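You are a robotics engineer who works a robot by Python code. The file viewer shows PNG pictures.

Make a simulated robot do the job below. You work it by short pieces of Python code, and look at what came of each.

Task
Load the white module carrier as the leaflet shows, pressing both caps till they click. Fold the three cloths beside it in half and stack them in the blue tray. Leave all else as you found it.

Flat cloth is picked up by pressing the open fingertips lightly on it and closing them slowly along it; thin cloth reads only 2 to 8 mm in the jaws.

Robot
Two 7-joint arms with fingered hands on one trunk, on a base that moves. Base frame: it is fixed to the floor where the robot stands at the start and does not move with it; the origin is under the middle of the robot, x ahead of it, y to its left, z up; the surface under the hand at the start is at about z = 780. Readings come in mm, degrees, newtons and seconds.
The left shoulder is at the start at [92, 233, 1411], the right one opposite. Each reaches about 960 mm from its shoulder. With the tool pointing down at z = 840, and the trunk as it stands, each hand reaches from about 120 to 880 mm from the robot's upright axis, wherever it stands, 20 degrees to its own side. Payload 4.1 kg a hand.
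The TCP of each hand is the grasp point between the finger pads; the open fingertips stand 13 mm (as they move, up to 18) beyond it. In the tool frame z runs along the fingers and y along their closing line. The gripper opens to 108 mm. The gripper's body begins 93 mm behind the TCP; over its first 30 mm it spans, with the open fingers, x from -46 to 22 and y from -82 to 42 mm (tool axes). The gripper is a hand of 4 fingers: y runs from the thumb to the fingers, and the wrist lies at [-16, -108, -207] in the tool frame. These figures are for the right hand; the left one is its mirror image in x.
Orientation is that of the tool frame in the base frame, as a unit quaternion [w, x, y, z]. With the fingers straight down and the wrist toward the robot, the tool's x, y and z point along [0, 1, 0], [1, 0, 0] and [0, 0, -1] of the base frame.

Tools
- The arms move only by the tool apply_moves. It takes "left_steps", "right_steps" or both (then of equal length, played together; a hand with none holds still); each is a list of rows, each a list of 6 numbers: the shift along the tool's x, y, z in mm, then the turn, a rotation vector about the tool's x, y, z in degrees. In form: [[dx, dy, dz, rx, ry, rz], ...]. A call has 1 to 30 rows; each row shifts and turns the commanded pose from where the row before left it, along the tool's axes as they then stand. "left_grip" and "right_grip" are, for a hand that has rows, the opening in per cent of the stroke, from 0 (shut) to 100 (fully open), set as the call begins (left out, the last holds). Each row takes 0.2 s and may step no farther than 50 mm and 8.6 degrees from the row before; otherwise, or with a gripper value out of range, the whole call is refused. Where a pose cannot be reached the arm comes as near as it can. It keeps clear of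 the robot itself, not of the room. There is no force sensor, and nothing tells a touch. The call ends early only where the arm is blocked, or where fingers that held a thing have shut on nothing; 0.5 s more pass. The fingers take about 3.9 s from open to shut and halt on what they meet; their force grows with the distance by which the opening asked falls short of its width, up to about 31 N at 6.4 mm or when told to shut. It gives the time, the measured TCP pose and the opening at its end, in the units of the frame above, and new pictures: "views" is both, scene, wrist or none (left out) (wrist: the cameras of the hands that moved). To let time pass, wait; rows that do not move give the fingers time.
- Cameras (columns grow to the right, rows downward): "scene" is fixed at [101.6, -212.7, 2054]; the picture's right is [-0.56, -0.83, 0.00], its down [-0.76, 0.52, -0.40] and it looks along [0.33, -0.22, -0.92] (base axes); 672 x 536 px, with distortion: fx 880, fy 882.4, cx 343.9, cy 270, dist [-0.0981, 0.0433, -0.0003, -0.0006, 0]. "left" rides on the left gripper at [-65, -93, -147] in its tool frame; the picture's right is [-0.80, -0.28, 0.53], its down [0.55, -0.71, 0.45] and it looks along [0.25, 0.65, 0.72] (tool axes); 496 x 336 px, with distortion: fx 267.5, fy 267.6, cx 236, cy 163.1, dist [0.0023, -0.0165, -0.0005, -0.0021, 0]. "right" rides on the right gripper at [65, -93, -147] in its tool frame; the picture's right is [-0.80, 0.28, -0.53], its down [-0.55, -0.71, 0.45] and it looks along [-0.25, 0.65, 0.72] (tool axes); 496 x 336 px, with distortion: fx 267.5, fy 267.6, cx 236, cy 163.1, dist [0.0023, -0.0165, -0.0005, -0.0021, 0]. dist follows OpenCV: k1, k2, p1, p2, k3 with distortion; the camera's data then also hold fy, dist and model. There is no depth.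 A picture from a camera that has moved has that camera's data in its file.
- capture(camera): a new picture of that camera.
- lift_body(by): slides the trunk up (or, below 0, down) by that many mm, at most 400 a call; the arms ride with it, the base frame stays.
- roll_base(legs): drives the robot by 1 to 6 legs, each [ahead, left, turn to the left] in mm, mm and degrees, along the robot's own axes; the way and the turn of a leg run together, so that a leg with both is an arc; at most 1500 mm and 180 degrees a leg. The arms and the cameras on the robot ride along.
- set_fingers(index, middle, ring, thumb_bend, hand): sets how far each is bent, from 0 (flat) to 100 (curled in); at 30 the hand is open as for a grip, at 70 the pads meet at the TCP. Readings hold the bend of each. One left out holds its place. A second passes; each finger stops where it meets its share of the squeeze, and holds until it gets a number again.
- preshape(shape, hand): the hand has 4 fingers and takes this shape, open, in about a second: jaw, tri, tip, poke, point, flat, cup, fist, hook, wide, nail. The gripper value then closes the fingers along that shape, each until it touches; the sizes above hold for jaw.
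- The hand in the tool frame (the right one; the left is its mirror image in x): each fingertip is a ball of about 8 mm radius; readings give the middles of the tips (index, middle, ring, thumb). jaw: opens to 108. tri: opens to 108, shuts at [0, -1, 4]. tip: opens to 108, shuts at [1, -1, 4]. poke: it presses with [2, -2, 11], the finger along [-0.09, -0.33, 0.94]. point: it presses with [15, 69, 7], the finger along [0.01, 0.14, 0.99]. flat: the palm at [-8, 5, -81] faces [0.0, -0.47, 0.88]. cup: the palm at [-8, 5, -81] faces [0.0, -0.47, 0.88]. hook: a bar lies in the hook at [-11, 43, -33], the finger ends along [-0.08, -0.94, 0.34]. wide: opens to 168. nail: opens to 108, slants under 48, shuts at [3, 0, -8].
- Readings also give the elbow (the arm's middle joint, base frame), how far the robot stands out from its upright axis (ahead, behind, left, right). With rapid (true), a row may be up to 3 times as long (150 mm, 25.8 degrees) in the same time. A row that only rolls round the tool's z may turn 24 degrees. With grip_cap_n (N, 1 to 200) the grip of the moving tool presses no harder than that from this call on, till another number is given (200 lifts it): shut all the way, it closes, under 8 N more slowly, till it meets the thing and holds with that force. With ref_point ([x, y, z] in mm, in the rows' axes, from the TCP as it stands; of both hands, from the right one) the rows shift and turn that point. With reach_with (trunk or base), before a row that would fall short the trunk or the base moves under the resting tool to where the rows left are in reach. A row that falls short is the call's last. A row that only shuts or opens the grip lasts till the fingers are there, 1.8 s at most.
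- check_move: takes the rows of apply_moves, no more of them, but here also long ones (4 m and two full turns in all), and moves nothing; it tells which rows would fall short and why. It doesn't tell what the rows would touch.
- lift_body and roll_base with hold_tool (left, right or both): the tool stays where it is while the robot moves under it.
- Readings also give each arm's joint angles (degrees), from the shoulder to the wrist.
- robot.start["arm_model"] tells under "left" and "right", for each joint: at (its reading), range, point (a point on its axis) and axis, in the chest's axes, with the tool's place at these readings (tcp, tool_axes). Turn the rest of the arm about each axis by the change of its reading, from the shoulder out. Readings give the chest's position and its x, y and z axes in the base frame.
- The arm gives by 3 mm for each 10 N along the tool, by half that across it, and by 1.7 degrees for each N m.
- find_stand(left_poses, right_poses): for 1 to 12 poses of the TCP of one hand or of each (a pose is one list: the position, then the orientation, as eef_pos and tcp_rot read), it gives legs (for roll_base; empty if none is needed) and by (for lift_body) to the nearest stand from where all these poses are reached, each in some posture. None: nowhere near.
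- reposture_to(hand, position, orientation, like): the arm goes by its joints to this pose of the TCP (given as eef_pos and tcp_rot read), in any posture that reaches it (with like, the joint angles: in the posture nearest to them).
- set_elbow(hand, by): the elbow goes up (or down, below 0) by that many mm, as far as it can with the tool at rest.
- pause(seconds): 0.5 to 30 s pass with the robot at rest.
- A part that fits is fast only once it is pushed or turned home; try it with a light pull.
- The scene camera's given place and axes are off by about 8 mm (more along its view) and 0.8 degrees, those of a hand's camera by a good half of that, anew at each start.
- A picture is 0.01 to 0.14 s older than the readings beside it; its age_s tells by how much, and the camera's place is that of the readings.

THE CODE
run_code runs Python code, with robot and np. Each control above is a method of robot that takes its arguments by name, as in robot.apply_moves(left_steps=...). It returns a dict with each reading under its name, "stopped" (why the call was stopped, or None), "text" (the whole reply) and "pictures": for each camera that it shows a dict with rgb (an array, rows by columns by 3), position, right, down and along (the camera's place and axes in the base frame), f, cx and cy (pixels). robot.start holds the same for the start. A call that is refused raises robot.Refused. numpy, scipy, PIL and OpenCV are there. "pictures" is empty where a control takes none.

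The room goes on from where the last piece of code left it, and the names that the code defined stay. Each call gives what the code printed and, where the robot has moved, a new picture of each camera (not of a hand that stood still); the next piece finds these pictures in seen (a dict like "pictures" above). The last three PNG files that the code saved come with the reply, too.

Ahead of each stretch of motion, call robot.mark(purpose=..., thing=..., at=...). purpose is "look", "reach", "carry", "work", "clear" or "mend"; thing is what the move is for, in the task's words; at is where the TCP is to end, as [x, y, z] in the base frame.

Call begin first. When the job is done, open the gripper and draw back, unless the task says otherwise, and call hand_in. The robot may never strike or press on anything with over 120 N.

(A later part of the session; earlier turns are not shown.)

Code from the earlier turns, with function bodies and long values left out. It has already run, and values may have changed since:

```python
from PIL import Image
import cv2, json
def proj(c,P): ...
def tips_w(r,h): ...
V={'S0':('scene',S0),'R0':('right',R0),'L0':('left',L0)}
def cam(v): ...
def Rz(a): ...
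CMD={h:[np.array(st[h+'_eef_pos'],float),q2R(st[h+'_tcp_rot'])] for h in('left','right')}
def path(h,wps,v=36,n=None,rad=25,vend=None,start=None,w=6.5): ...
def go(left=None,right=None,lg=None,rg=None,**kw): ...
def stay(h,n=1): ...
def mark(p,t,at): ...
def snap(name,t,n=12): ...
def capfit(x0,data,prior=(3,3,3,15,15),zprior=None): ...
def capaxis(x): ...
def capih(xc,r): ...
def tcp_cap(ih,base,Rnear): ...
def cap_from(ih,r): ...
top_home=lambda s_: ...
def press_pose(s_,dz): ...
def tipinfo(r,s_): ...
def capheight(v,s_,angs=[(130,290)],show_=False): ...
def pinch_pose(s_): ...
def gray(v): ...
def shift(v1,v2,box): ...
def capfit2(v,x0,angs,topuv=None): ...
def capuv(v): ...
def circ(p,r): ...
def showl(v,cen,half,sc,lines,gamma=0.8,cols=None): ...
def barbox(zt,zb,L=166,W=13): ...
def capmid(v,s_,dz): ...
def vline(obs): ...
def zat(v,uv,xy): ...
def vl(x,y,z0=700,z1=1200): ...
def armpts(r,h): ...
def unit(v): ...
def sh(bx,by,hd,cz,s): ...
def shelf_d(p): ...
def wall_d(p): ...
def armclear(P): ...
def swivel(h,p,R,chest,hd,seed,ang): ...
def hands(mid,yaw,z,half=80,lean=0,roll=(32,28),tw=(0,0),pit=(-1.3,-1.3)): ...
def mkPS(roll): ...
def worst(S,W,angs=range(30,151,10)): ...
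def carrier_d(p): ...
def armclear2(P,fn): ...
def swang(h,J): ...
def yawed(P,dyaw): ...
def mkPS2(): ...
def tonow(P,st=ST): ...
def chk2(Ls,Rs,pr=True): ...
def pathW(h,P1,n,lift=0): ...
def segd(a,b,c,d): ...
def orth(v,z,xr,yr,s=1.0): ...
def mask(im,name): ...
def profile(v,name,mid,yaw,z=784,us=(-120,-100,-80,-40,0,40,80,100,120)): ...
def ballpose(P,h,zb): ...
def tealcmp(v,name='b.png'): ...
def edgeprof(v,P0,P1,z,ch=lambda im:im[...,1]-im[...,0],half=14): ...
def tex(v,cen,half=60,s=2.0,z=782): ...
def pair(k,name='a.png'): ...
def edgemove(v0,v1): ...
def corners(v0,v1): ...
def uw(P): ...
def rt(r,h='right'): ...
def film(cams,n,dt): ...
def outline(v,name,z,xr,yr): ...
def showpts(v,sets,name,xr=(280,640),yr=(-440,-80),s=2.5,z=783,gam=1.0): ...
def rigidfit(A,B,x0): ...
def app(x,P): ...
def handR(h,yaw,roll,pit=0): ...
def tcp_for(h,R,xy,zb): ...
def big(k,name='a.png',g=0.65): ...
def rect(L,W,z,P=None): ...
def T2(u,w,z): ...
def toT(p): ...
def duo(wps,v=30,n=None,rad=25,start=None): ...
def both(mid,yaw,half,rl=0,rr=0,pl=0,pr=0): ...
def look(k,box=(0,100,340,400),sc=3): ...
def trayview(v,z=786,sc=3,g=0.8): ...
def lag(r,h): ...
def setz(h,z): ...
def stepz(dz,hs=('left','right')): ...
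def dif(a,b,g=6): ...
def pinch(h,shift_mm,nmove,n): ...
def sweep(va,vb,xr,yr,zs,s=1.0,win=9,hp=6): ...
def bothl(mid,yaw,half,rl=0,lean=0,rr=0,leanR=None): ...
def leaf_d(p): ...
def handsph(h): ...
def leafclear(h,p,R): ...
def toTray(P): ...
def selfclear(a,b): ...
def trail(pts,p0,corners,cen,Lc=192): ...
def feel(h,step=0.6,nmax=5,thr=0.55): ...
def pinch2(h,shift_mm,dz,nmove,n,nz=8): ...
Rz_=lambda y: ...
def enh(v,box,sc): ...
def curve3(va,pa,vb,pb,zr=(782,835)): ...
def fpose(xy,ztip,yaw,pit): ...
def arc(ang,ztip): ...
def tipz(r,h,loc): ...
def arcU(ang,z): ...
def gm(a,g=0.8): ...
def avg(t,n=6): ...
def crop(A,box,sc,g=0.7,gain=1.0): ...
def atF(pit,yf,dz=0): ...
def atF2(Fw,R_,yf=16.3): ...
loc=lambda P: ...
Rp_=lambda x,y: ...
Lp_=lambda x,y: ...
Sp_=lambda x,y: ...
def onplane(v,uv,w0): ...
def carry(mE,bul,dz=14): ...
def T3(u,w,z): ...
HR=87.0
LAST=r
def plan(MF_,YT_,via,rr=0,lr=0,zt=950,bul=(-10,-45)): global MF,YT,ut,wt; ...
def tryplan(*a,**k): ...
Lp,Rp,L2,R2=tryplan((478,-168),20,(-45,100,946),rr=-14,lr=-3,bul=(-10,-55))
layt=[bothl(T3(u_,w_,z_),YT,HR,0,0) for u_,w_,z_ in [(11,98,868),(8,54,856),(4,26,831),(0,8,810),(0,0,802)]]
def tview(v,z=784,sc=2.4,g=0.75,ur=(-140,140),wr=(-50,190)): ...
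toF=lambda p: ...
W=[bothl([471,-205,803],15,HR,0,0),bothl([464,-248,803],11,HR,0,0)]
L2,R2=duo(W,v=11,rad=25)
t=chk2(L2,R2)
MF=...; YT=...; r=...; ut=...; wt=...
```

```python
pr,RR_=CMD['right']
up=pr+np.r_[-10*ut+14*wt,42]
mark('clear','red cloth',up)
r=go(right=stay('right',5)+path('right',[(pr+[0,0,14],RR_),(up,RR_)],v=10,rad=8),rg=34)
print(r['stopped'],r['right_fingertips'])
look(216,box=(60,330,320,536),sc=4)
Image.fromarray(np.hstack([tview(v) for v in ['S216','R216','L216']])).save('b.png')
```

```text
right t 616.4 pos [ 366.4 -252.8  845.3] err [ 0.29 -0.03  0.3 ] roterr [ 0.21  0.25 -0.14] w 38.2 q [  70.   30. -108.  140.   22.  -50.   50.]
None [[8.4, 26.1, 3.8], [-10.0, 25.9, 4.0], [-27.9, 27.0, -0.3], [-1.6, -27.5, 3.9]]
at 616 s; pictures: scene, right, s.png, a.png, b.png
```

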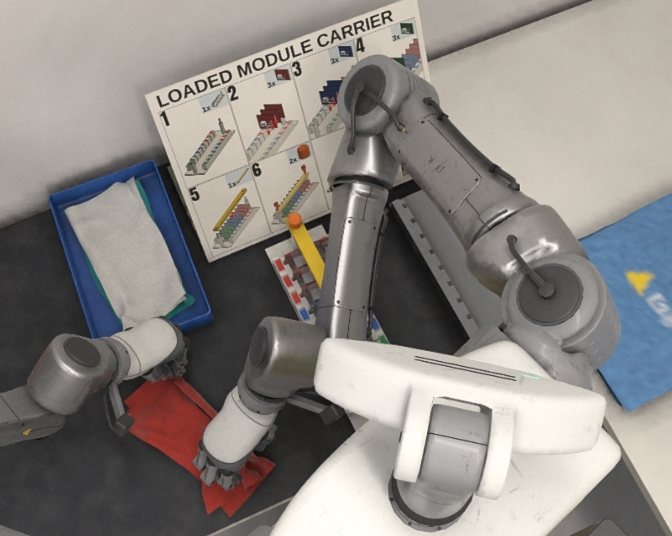

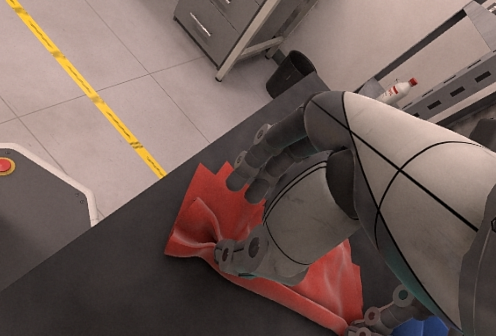

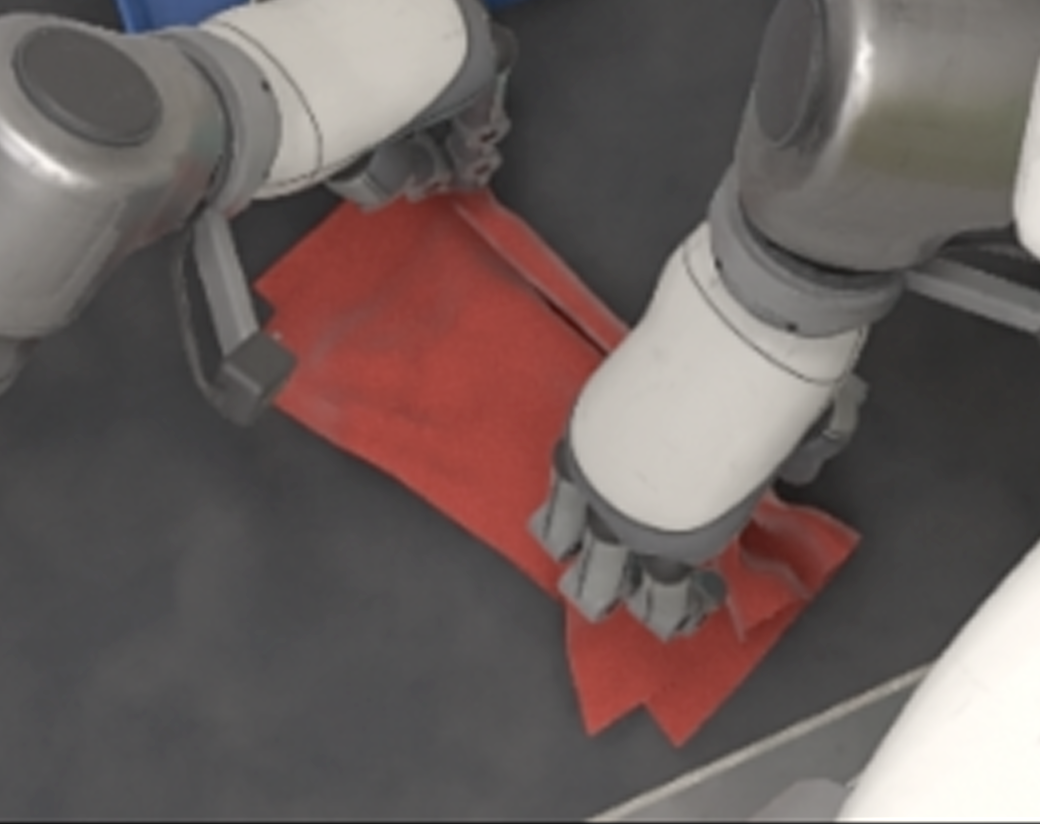

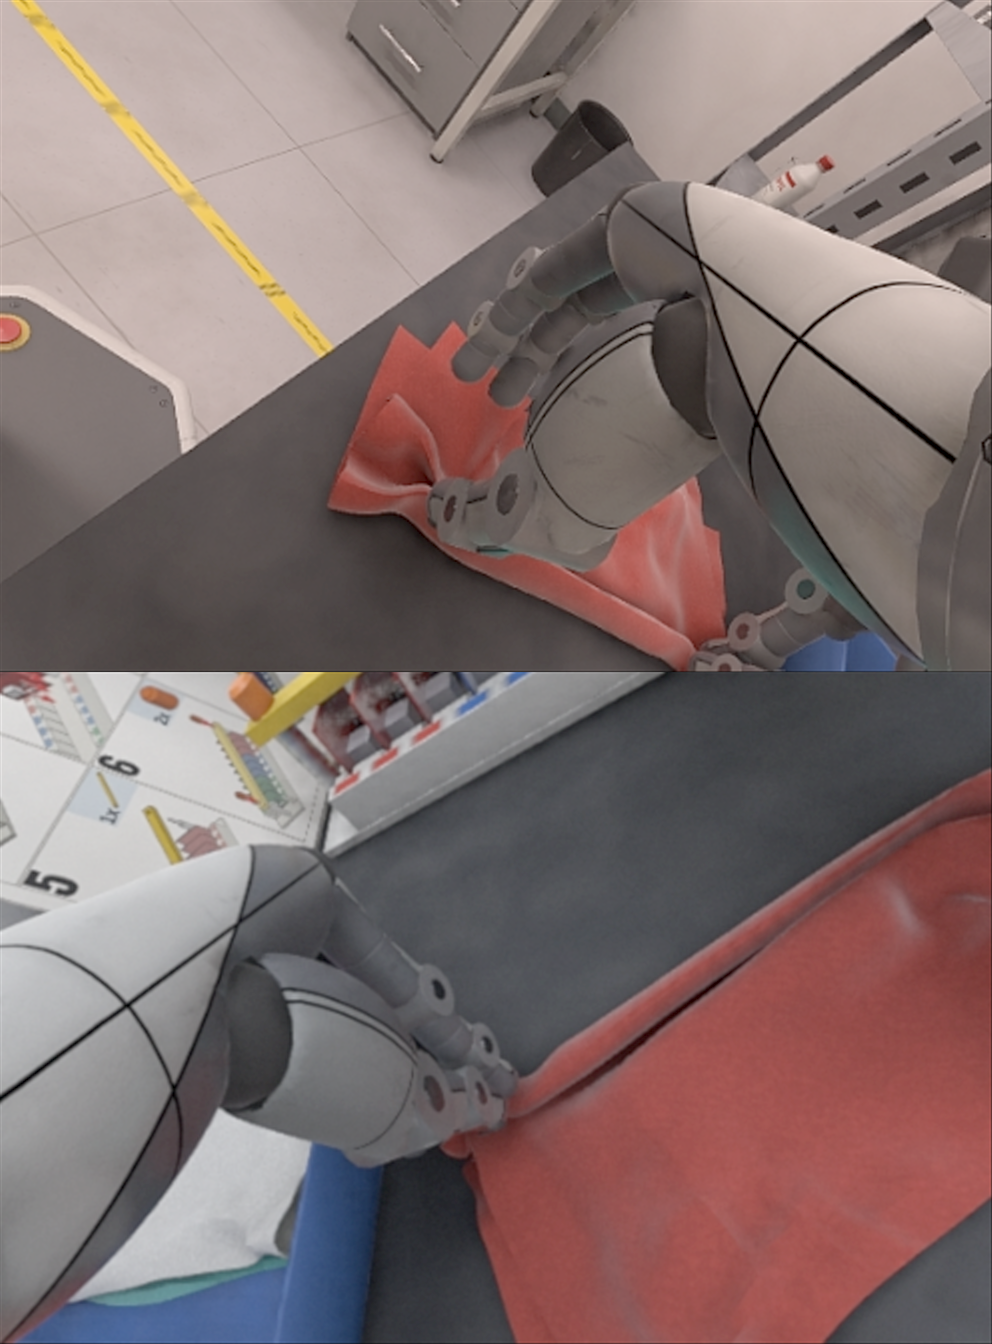

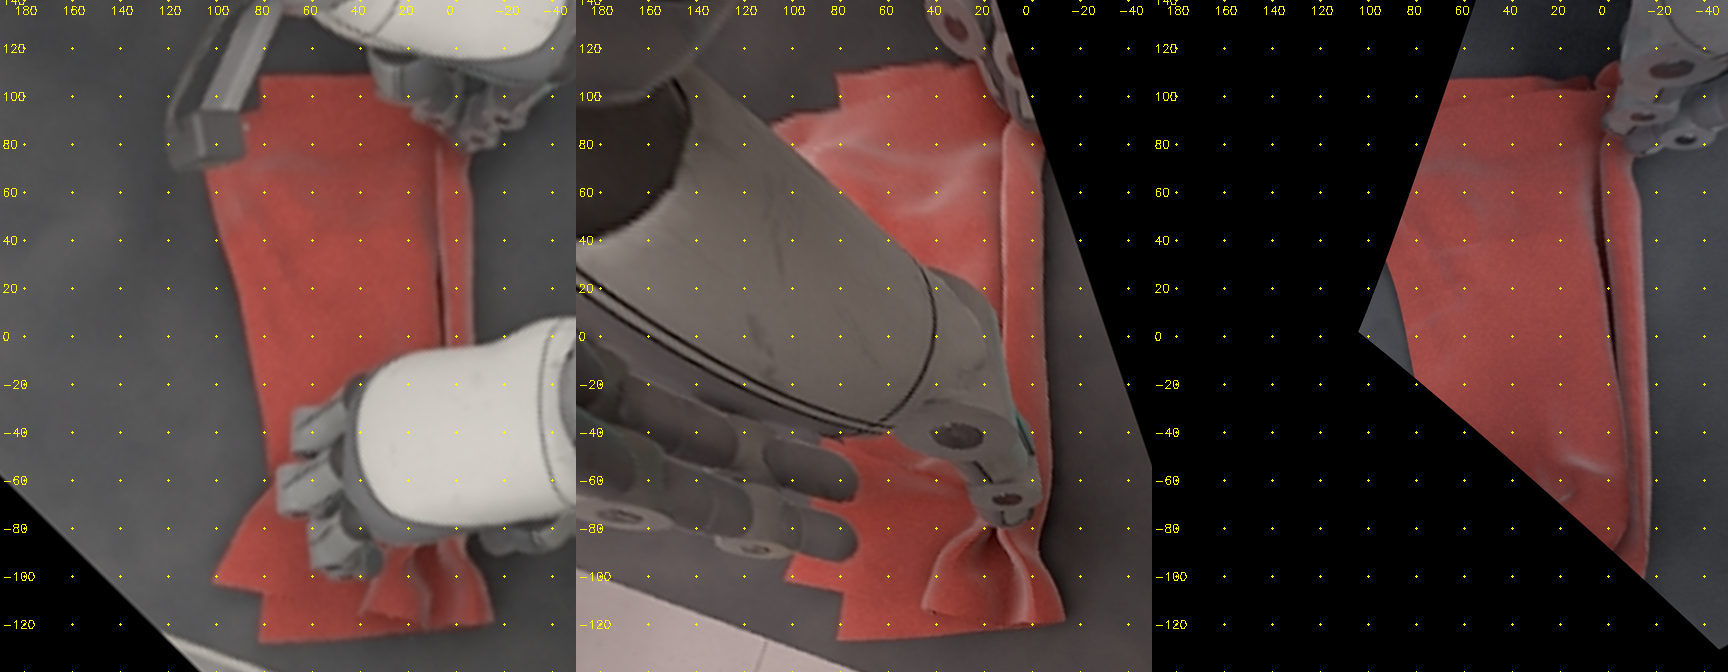

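```python
for pit in (-8,8):
    R_=handR('right',YT,0,pit); print(pit,(R_@np.array([0,16,4.2]))[2].round(2),(R_@np.array([0,-16,3.]))[2].round(2))
def atFr(u,w,z,R_,yf=16.5): return (T3(u,w,z)-R_@np.array([-0.8,yf,4.0]),R_)
for u_ in (-30,-40,-50):
  for yaw in (YT,YT+12,YT+25):
    R_=handR('right',yaw,0,8); print(u_,yaw,[round(selfclear(tuple(CMD['left']),atFr(u_,w_,789,R_))) for w_ in (52,80,112)], [round(selfclear((CMD['left'][0],handR('left',YT,-14,0)),atFr(u_,w_,789,R_))) for w_ in (52,80,112)])
```

```text
-8 -1.93 -5.2
8 -6.39 -0.74
-30 11.0 [18, -3, -16] [44, 30, 17]
-30 23.0 [13, -8, -21] [39, 24, 4]
-30 36.0 [7, -14, -33] [32, 11, -11]
-40 11.0 [23, 4, -8] [52, 38, 26]
-40 23.0 [18, -2, -15] [46, 32, 13]
-40 36.0 [11, -8, -28] [39, 18, -2]
-50 11.0 [29, 11, 0] [59, 46, 35]
-50 23.0 [23, 5, -8] [53, 39, 22]
-50 36.0 [17, -1, -22] [46, 25, 7]
at 616 s; pictures: none, as the robot has not moved
```

```python
RWr=handR('right',YT,0,9)
g0=atFr(-34,48,791.3,RWr)
pl,RL_=CMD['left']; RL2=handR('left',YT,-14,0)
rp=path('right',[(g0[0]+[0,0,32],RWr),g0],v=14,rad=14)
lp=path('left',[(pl+[0,0,1],RL2)],n=6)
print(len(rp)); t=chk2(lp+[lp[-1]]*(len(rp)-len(lp)),rp)
mark('work','red cloth',g0[0])
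r=go(left=lp,right=rp,rg=15)
print(r['stopped'],tips_w(r,'right'),r['right_fingertips'])
b,zs=feel('right',step=0.6,nmax=5,thr=0.55)
print(tips_w(LAST,'right'),LAST['right_fingertips'])
look(217,box=(60,330,320,536),sc=4)
Image.fromarray(np.hstack([tview(v) for v in ['S217','R217','L217']])).save('b.png')
```

```text
11
every row is in reach
left t 619.1 pos [ 550.6 -230.8  803.2] err [ 1.2  0.6 -0.8] roterr [-0.16  0.02 -0.08] w 0.0 q [  83.   48. -126.  102.  -15.   18.   93.]
right t 619.1 pos [ 423.6 -222.9  797.2] err [-0.07  0.01 -0.63] roterr [-0.03  0.17 -0.07] w 16.5 q [  77.   24. -110.  125.   36.  -44.   45.]
None [[ 411.34 -209.3   789.59]
 [ 430.78 -206.51  791.61]
 [ 447.06 -201.66  794.23]
 [ 427.07 -240.16  796.64]] [[9.4, 16.7, 5.1], [-10.2, 15.4, 3.2], [-27.1, 16.6, 0.3], [-0.1, -17.3, 3.3]]
right t 619.8 pos [ 423.5 -222.8  797.4] err [-0.17  0.11  0.17] roterr [-0.03  0.17 -0.07] w 16.5 q [  77.   24. -110.  125.   36.  -44.   45.]
baseline -0.63 z [797.4] lag 0.8
[[ 411.24 -209.2   789.79]
 [ 430.68 -206.41  791.81]
 [ 446.96 -201.56  794.43]
 [ 426.97 -240.06  796.84]] [[9.4, 16.7, 5.1], [-10.2, 15.4, 3.2], [-27.1, 16.6, 0.3], [-0.1, -17.3, 3.3]]
at 620 s; pictures: scene, right, left, s.png, a.png, b.png
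```

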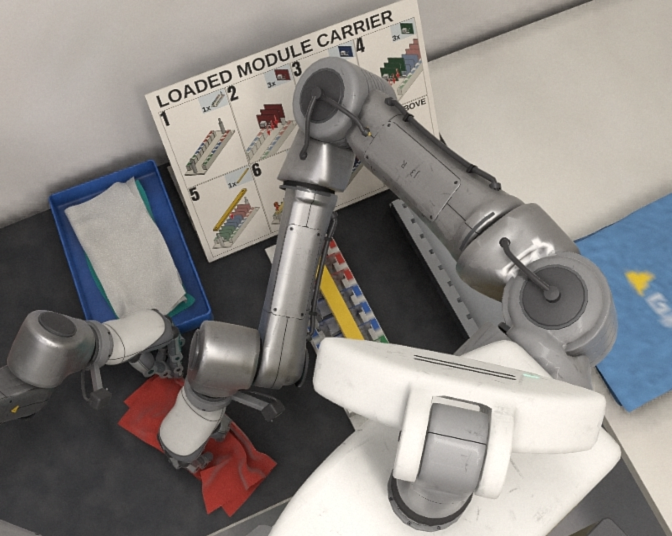

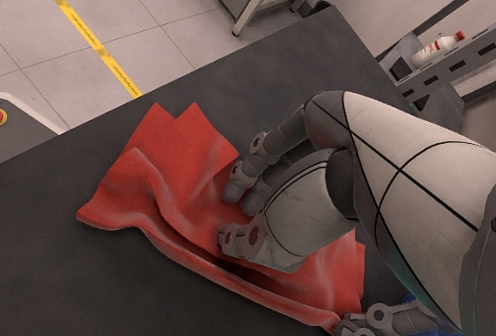

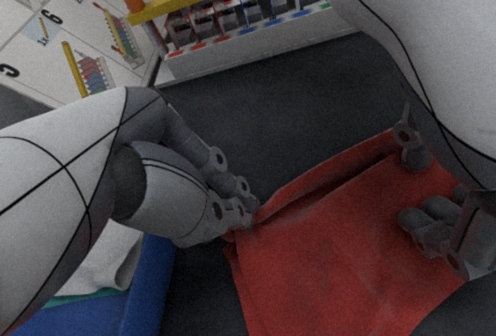

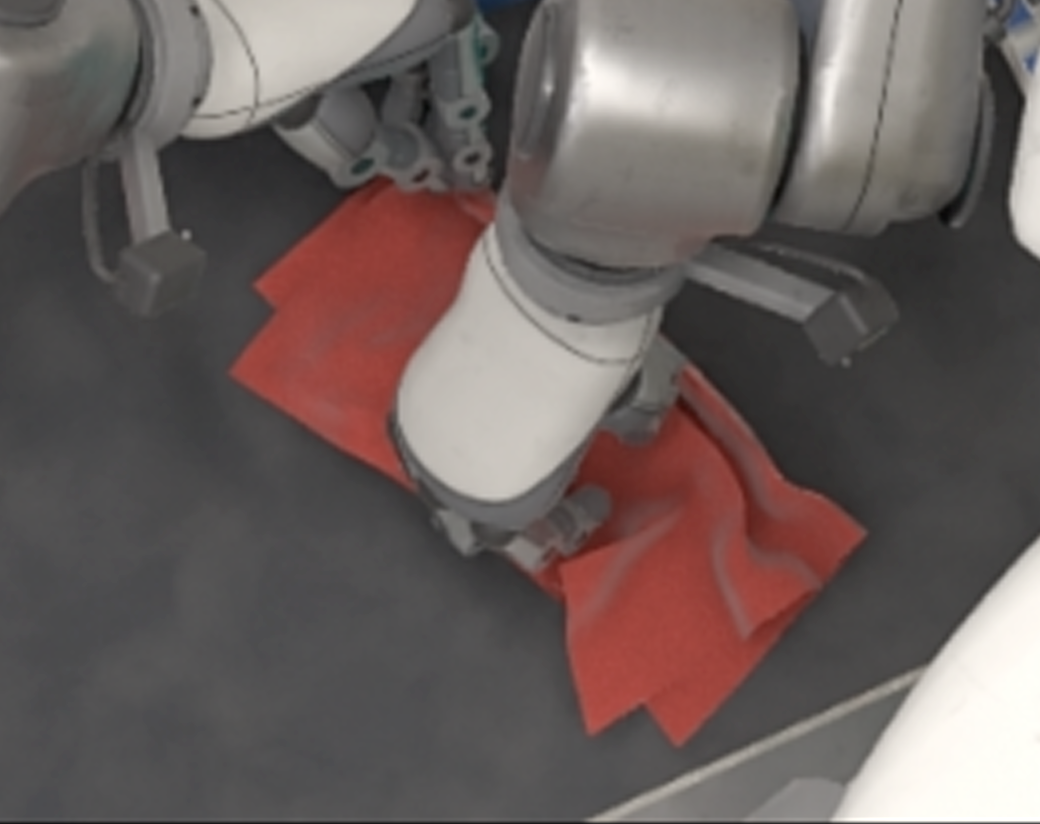

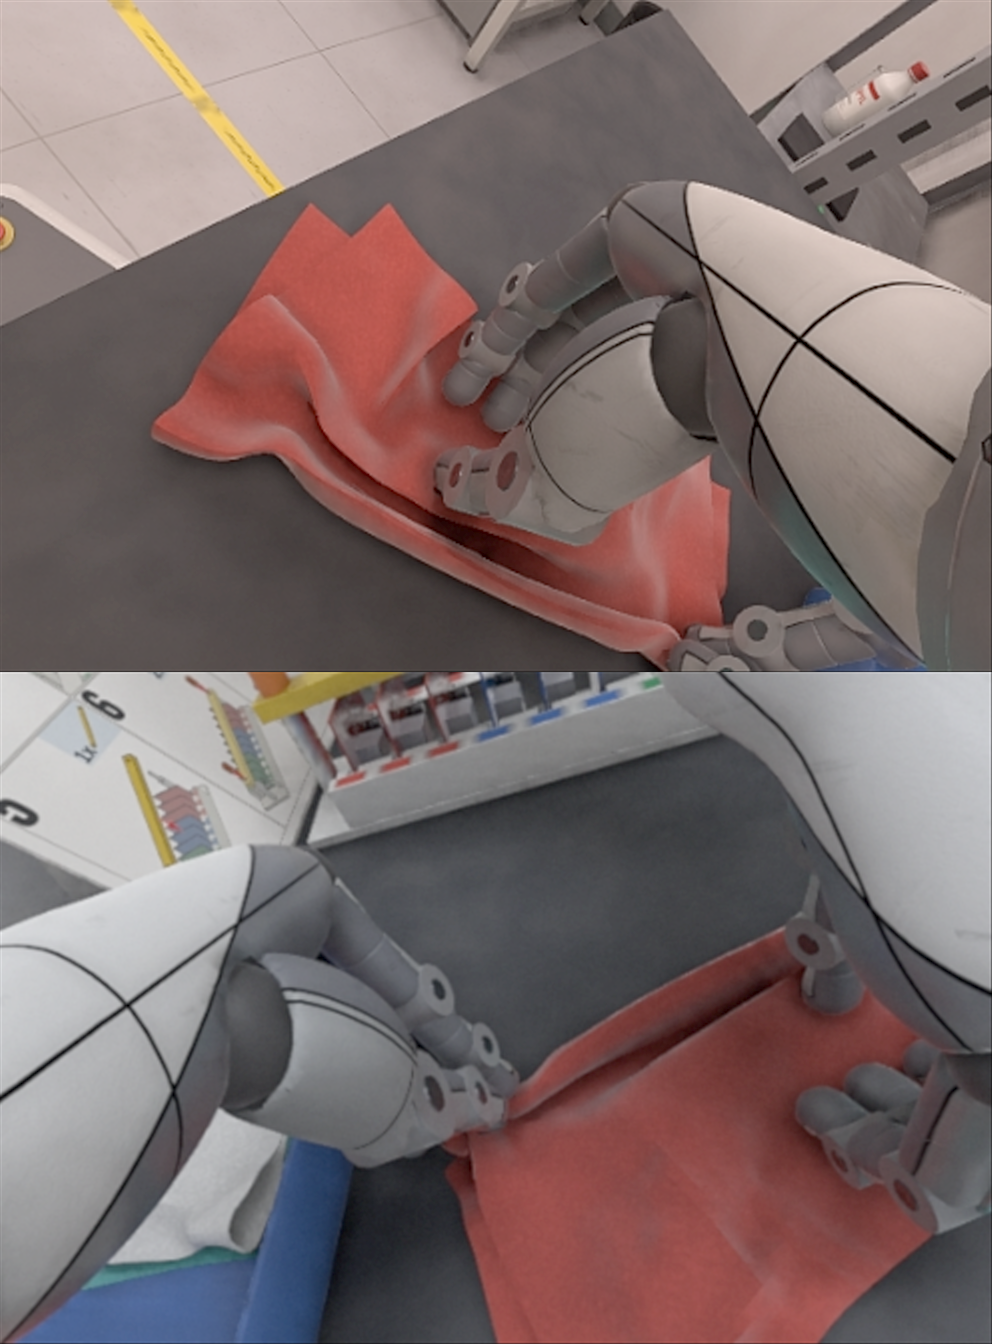

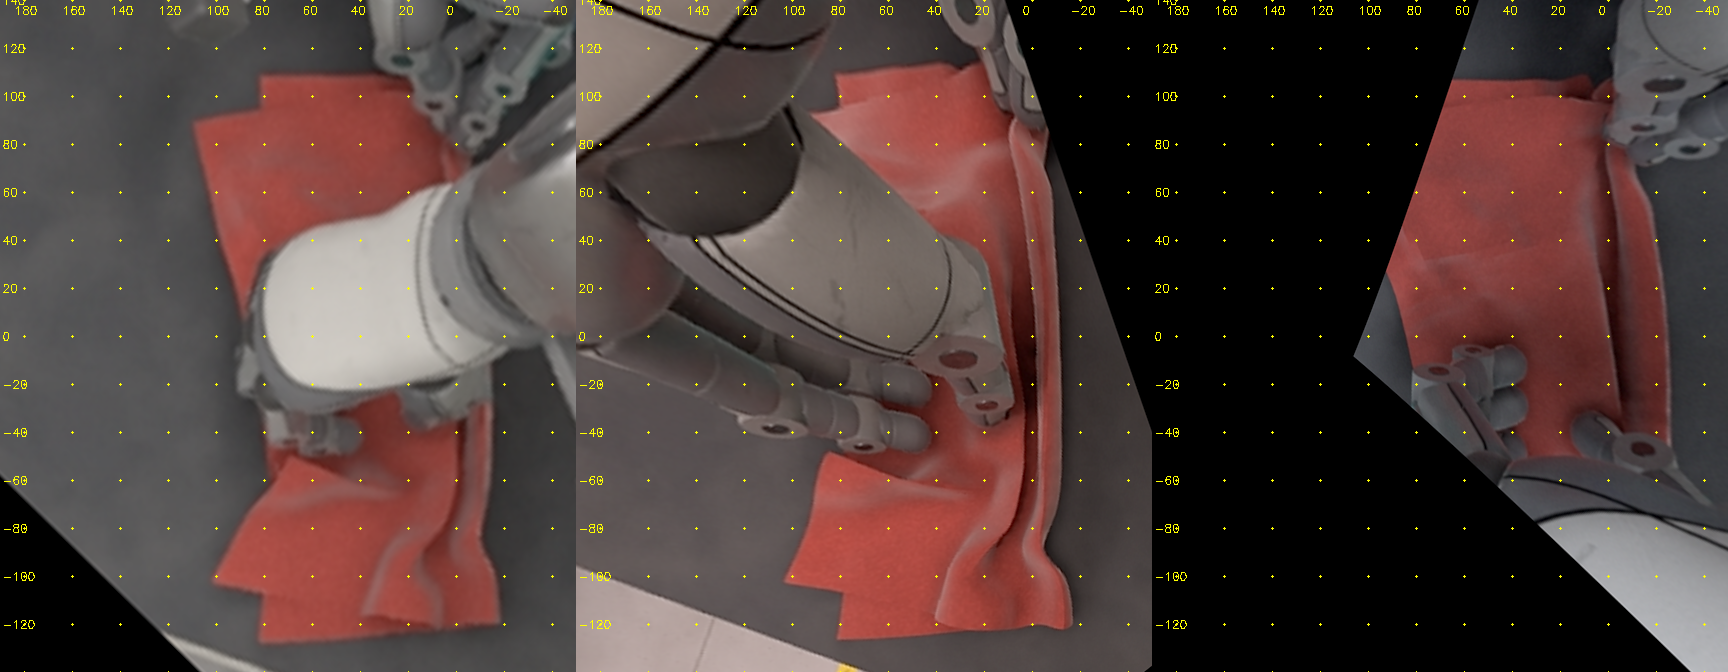

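```python
p,R=CMD['right']; p1=p+np.r_[50*wt-3*ut,-0.3]
mark('work','red cloth',p1)
r=go(right=path('right',[(p1,R)],v=7))
print(r['stopped'],tips_w(r,'right'),r['right_fingertips'])
look(218,box=(60,330,320,536),sc=4)
Image.fromarray(np.hstack([tview(v) for v in ['S218','R218','L218']])).save('b.png')
```

```text
right t 622.5 pos [ 411.1 -174.   796.2] err [-0.09  0.4  -0.73] roterr [-0.03  0.17 -0.07] w 16.5 q [  79.   16. -108.  120.   39.  -45.   47.]
None [[ 399.13 -162.36  789.51]
 [ 418.28 -157.61  790.61]
 [ 434.56 -152.76  793.23]
 [ 414.57 -191.26  795.64]] [[9.5, 14.6, 4.5], [-10.2, 15.4, 3.2], [-27.1, 16.6, 0.3], [-0.1, -17.3, 3.3]]
at 623 s; pictures: scene, right, s.png, a.png, b.png
```

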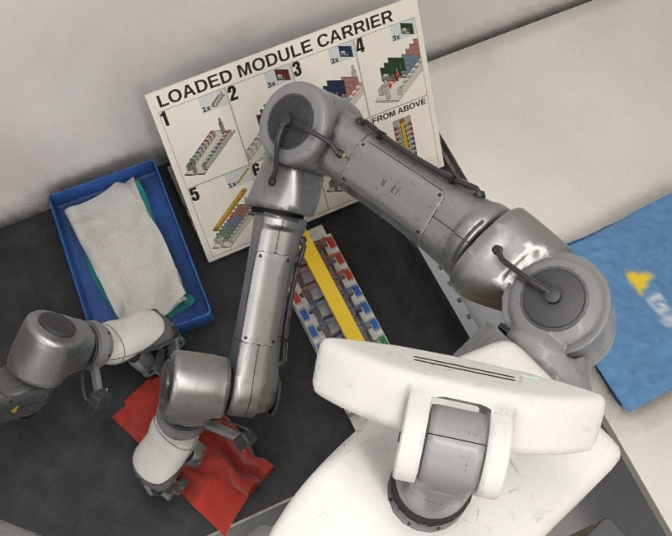

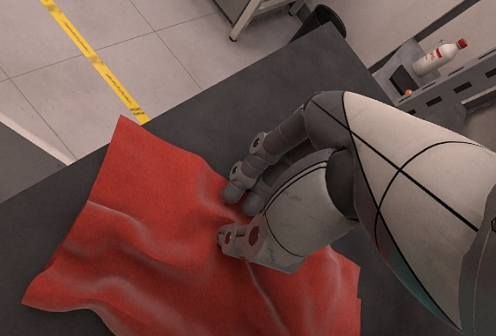

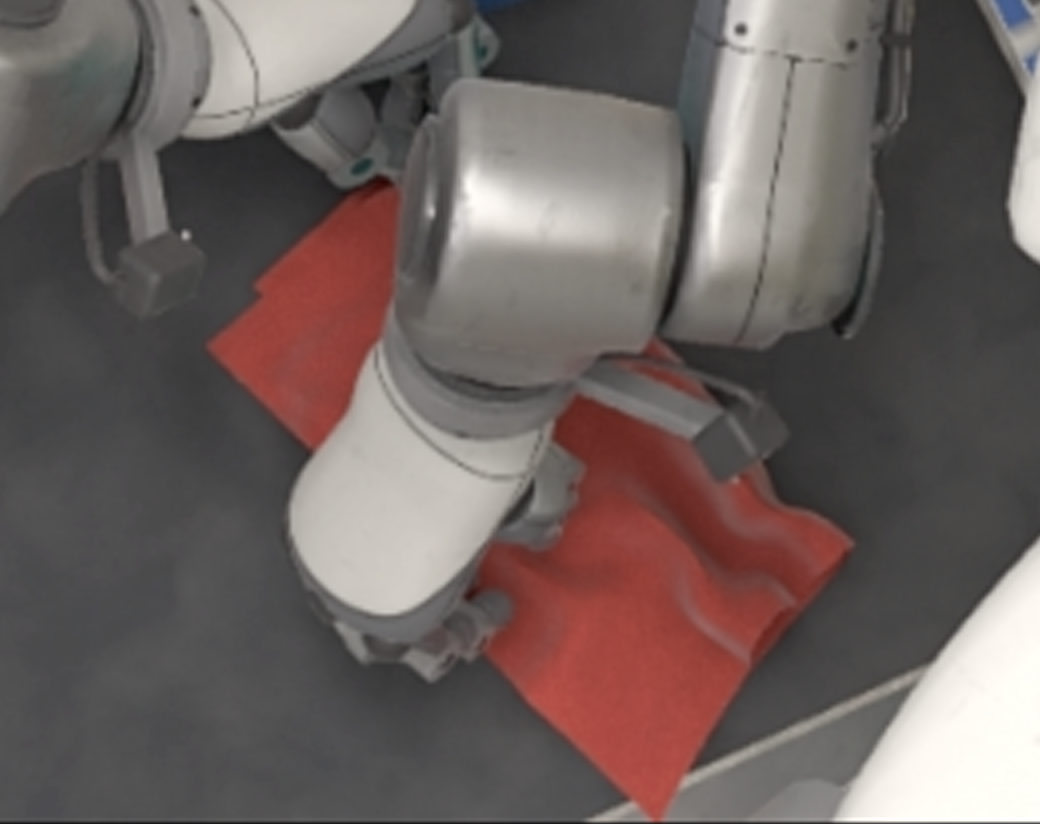

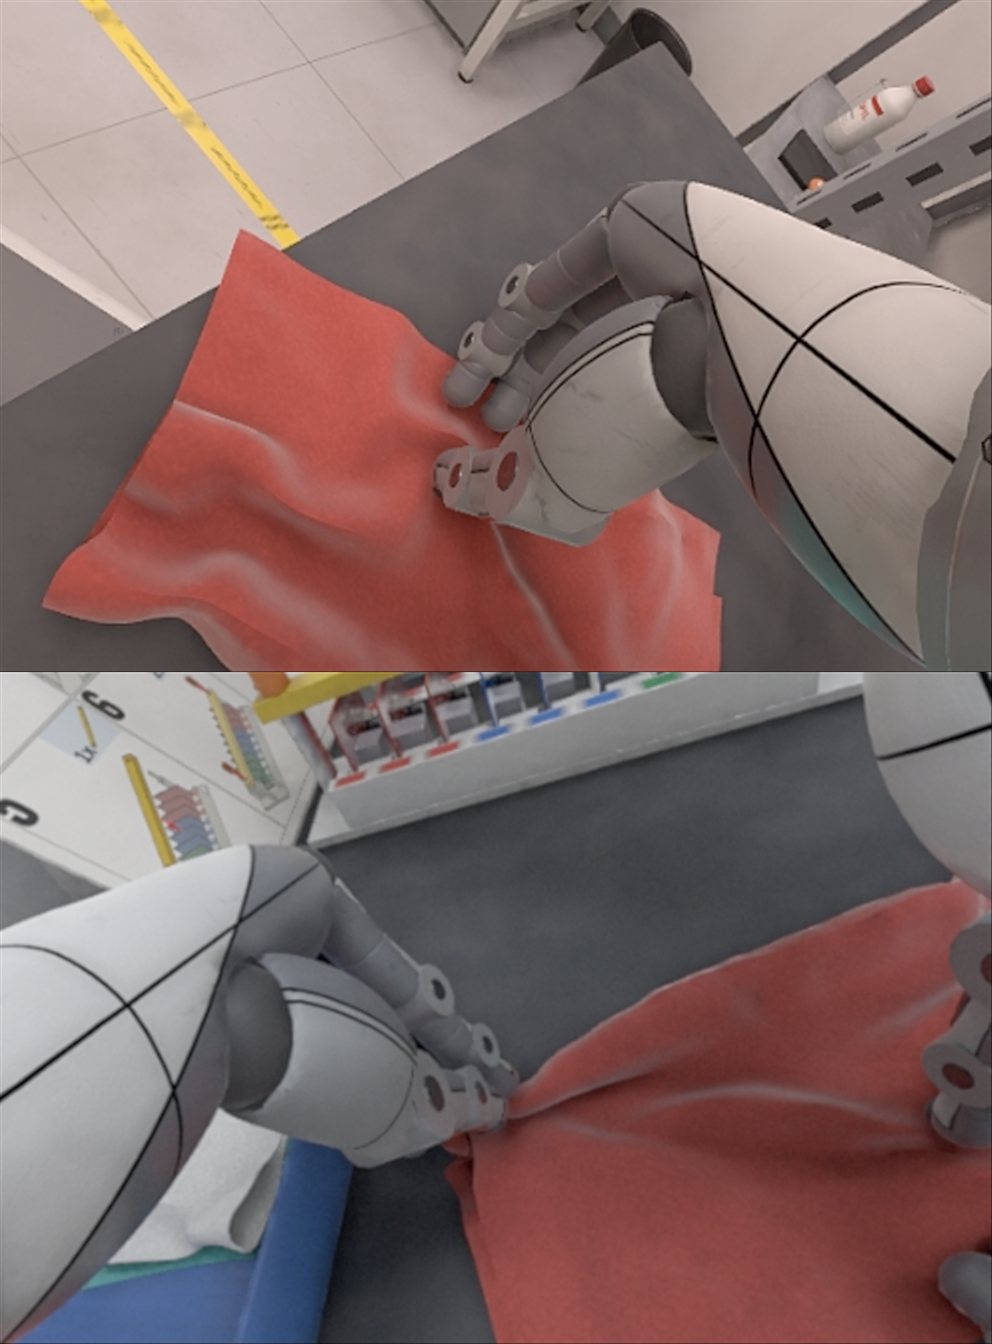

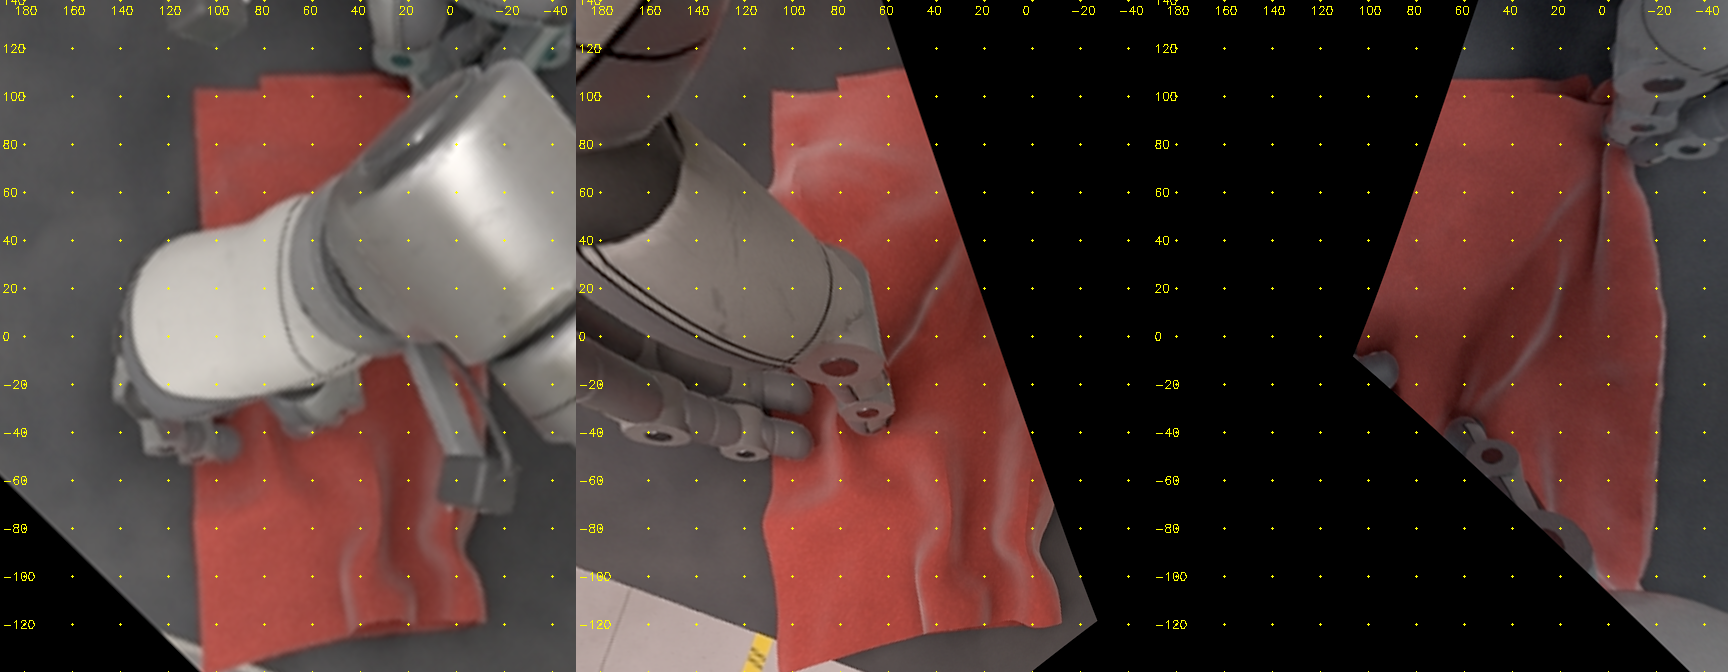

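```python
p,R=CMD['right']; RG=handR('right',YT,0,-1.5)
ph=T3(-96,5,822)
rp=path('right',[(p+[0,0,24],R),(ph+[0,0,2],RG),(ph,RG)],v=19,rad=13)
lp=stay('left',4)+path('left',[(CMD['left'][0],handR('left',YT,0,0))],n=len(rp)-4)
print(len(rp),min(selfclear(a,b) for a,b in zip(lp,rp))); t=chk2(lp,rp)
mark('reach','red cloth',ph)
r=go(left=lp,right=rp,rg=28)
print(r['stopped'],[toF(q).round(1).tolist() for q in tips_w(r,'right')],r['right_fingertips'])
look(219,box=(60,330,320,536),sc=4)
Image.fromarray(np.hstack([tview(v) for v in ['S219','R219','L219']])).save('b.png')
B=avg('right'); Image.fromarray(crop(B,(130,110,330,310),5,0.9,1.2)).save('c.png')
```

```text
10 23.224763445684403
every row is in reach
left t 625.0 pos [ 550.7 -231.1  803. ] err [ 1.3  0.3 -1. ] roterr [ 0.11  0.01 -0.02] w 0.0 q [  85.   49. -129.  111.  -22.   -0.   92.]
right t 625.0 pos [ 368.9 -261.5  822.1] err [ 0.09 -0.09  0.1 ] roterr [ 0.24 -0.12  0.2 ] w 29.1 q [  66.   32. -110.  137.   16.  -47.   49.]
None [[-104.7, 27.5], [-85.6, 28.0], [-68.6, 27.8], [-94.8, -17.9]] [[8.9, 22.5, 3.9], [-10.2, 23.1, 3.3], [-27.2, 23.0, 0.0], [-1.2, -22.9, 3.6]]
at 625 s; pictures: scene, right, left, a.png, b.png, c.png
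```

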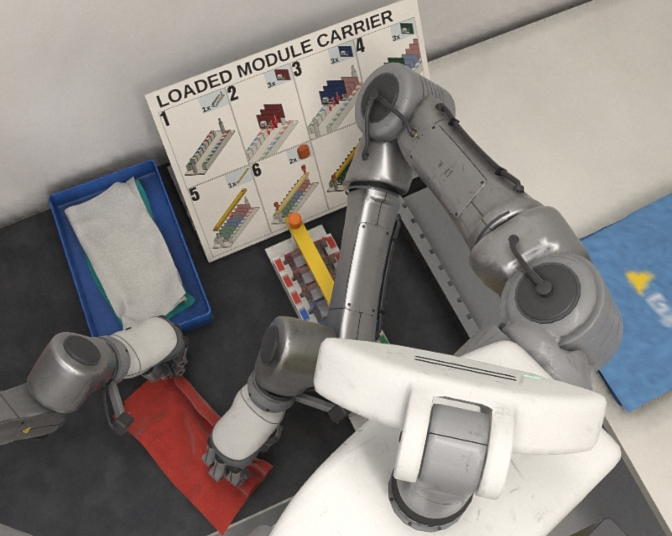

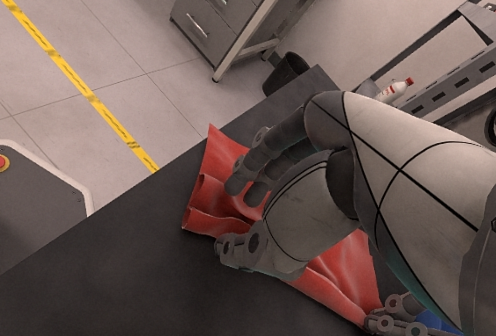

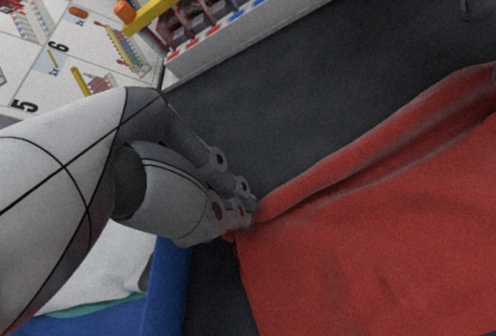

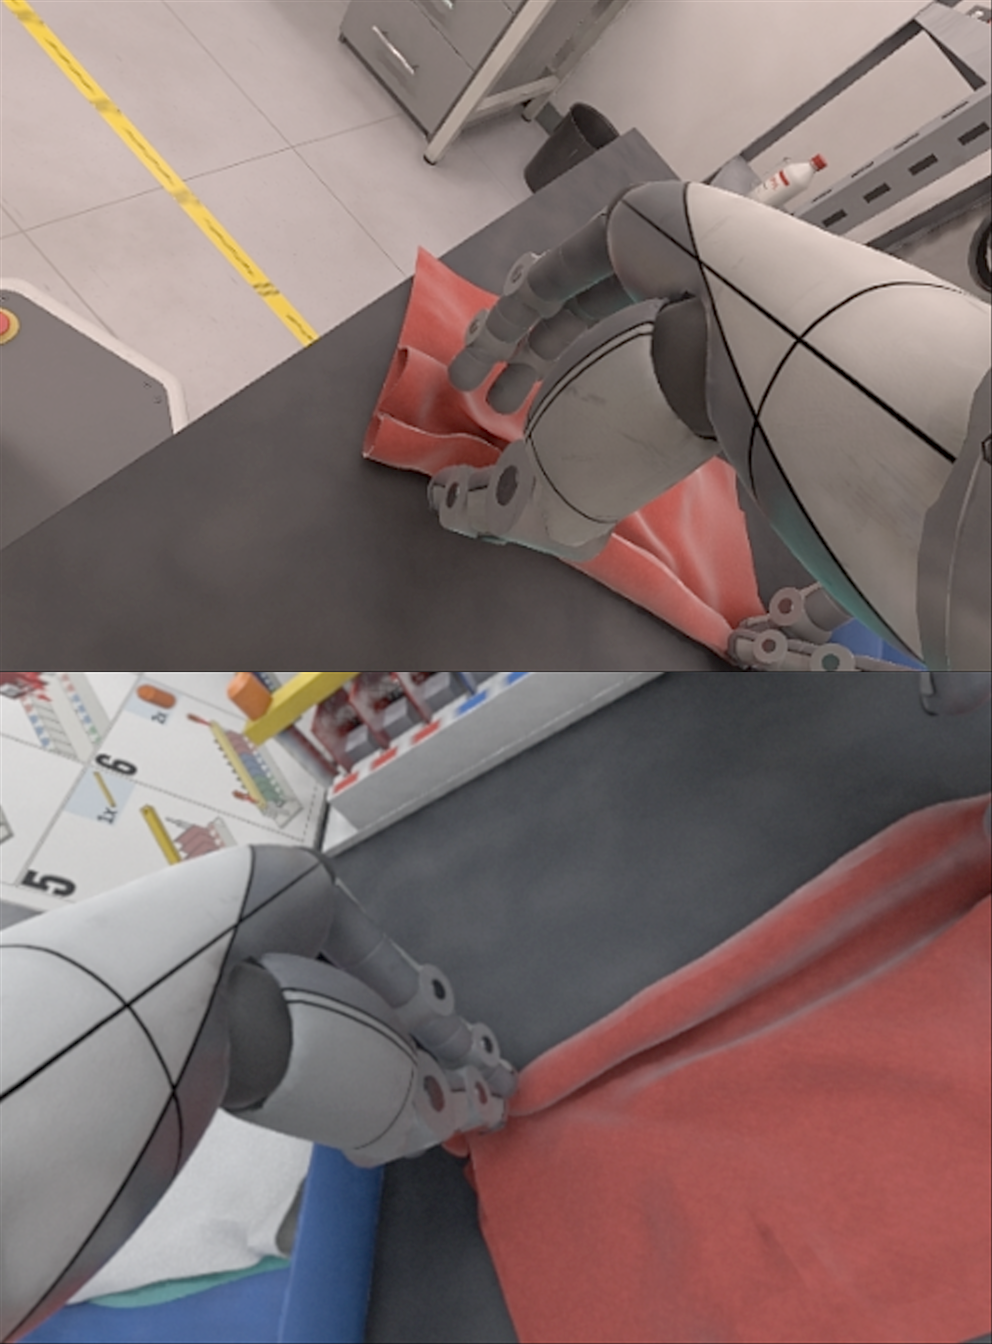

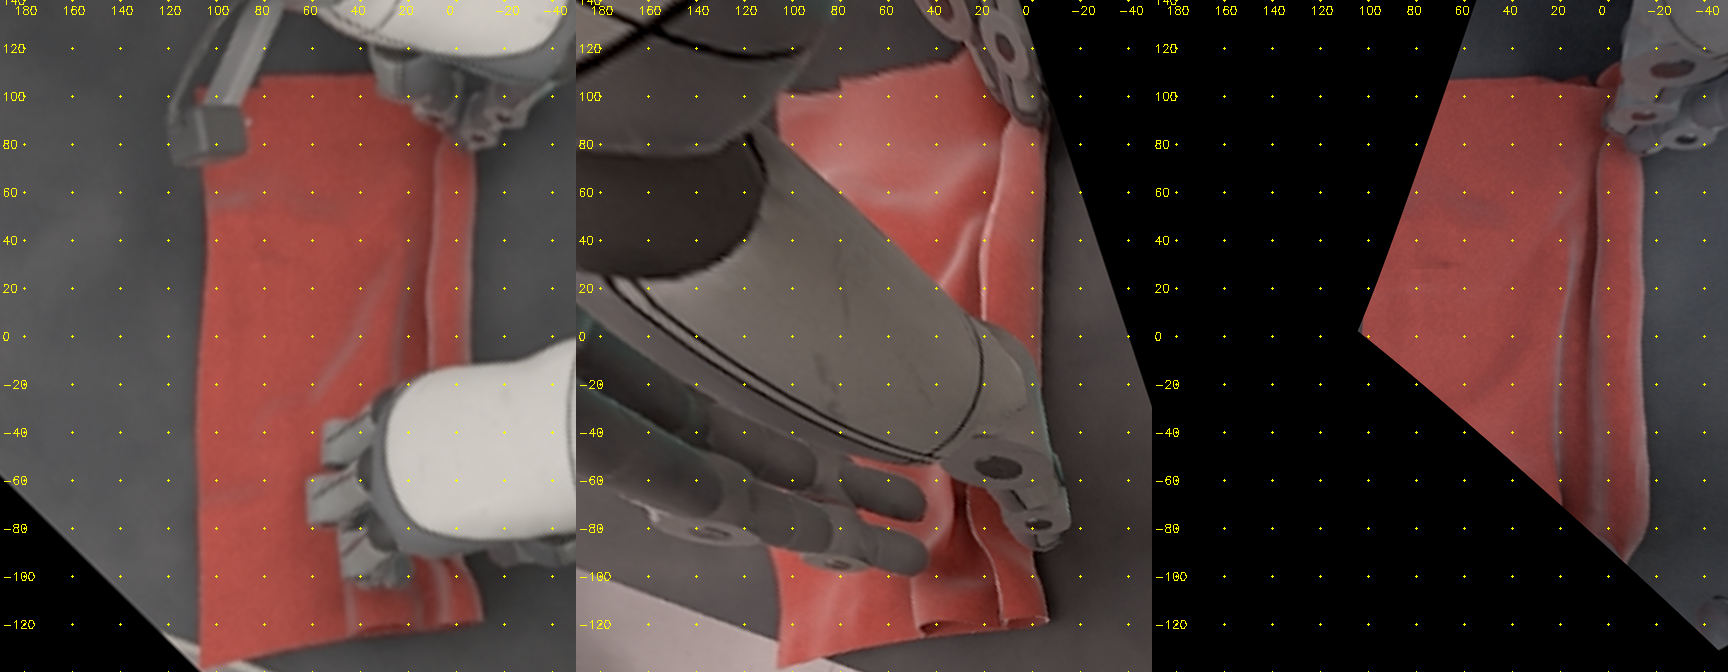

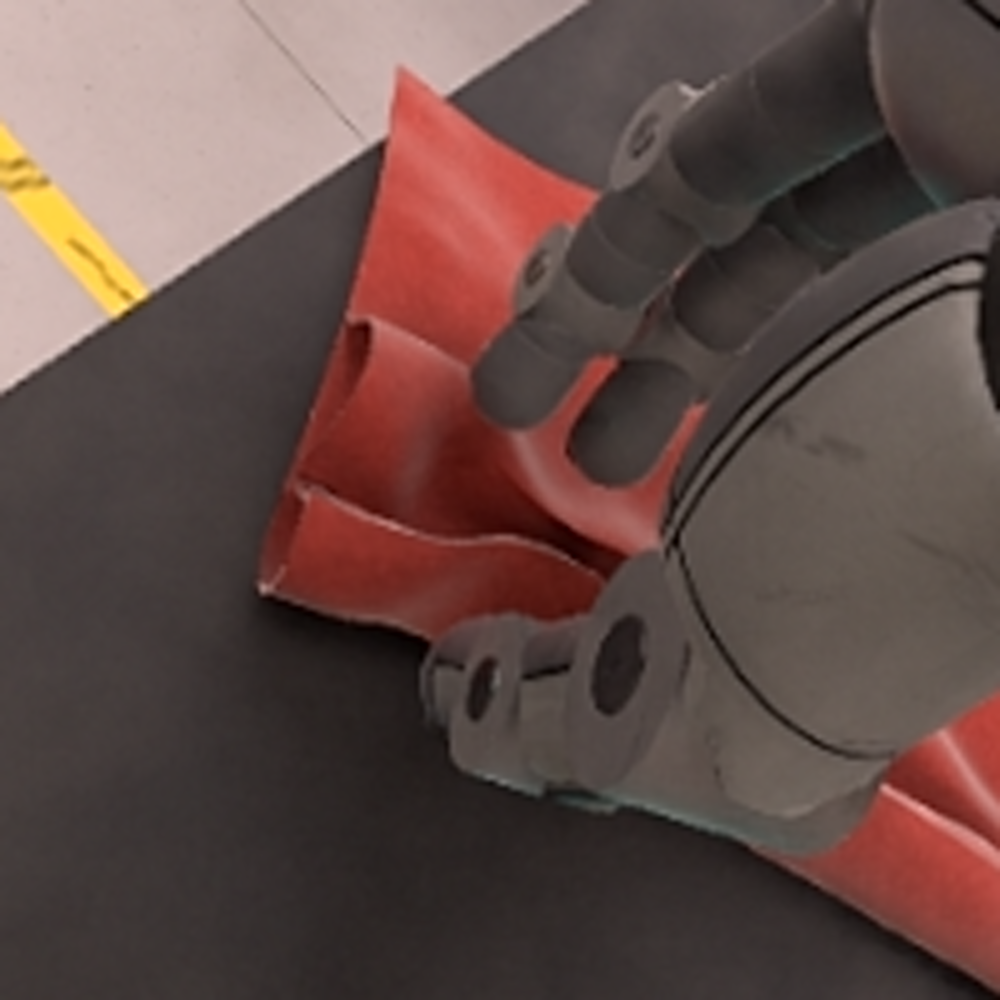

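```python
RG=handR('right',YT,0,-2.5); pg=T3(-95,0,795.2)
mark('reach','red cloth',pg)
r=go(right=path('right',[(pg+[0,0,16],RG),(pg,RG)],v=8,rad=8),rg=24)
print(r['stopped'],[np.r_[toF(q),q[2]].round(1).tolist() for q in tips_w(r,'right')],r['right_fingertips'])
b,zs=feel('right',step=0.6,nmax=5,thr=0.55)
print([np.r_[toF(q),q[2]].round(1).tolist() for q in tips_w(LAST,'right')])
snap('R220','right'); snap('L220','left')
B=avg('right'); Image.fromarray(crop(B,(130,110,330,310),5,0.9,1.2)).save('c.png')
```

```text
right t 627.0 pos [ 371.3 -265.8  795.1] err [ 0.55  0.33 -0.1 ] roterr [-0.04  0.1   0.09] w 27.4 q [  62.   33. -111.  134.   13.  -44.   46.]
None [[-103.8, 20.0, 792.3], [-84.3, 20.8, 792.6], [-67.3, 21.3, 795.9], [-93.4, -21.4, 791.1]] [[9.4, 19.6, 3.7], [-10.1, 20.5, 3.4], [-27.1, 21.1, 0.1], [-1.0, -21.8, 3.0]]
right t 628.4 pos [ 371.1 -266.   794.1] err [ 0.35  0.13 -0.5 ] roterr [-0.15 -0.03  0.09] w 27.4 q [  62.   33. -111.  134.   13.  -44.   46.]
right t 629.1 pos [ 370.8 -265.8  794.1] err [0.05 0.33 0.1 ] roterr [-0.15 -0.03  0.09] w 27.2 q [  62.   33. -111.  134.   13.  -44.   46.]
right t 629.8 pos [ 370.6 -265.7  794.6] err [-0.15  0.43  1.2 ] roterr [ 0.08 -0.   -0.02] w 24.3 q [  62.   33. -111.  134.   13.  -44.   46.]
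baseline -0.1 z [794.1, 794.1, 794.6] lag 1.3
[[-104.5, 20.2, 791.7], [-85.0, 21.1, 792.1], [-68.0, 21.5, 795.4], [-93.9, -20.9, 790.0]]
at 630 s; pictures: scene, right, c.png
```

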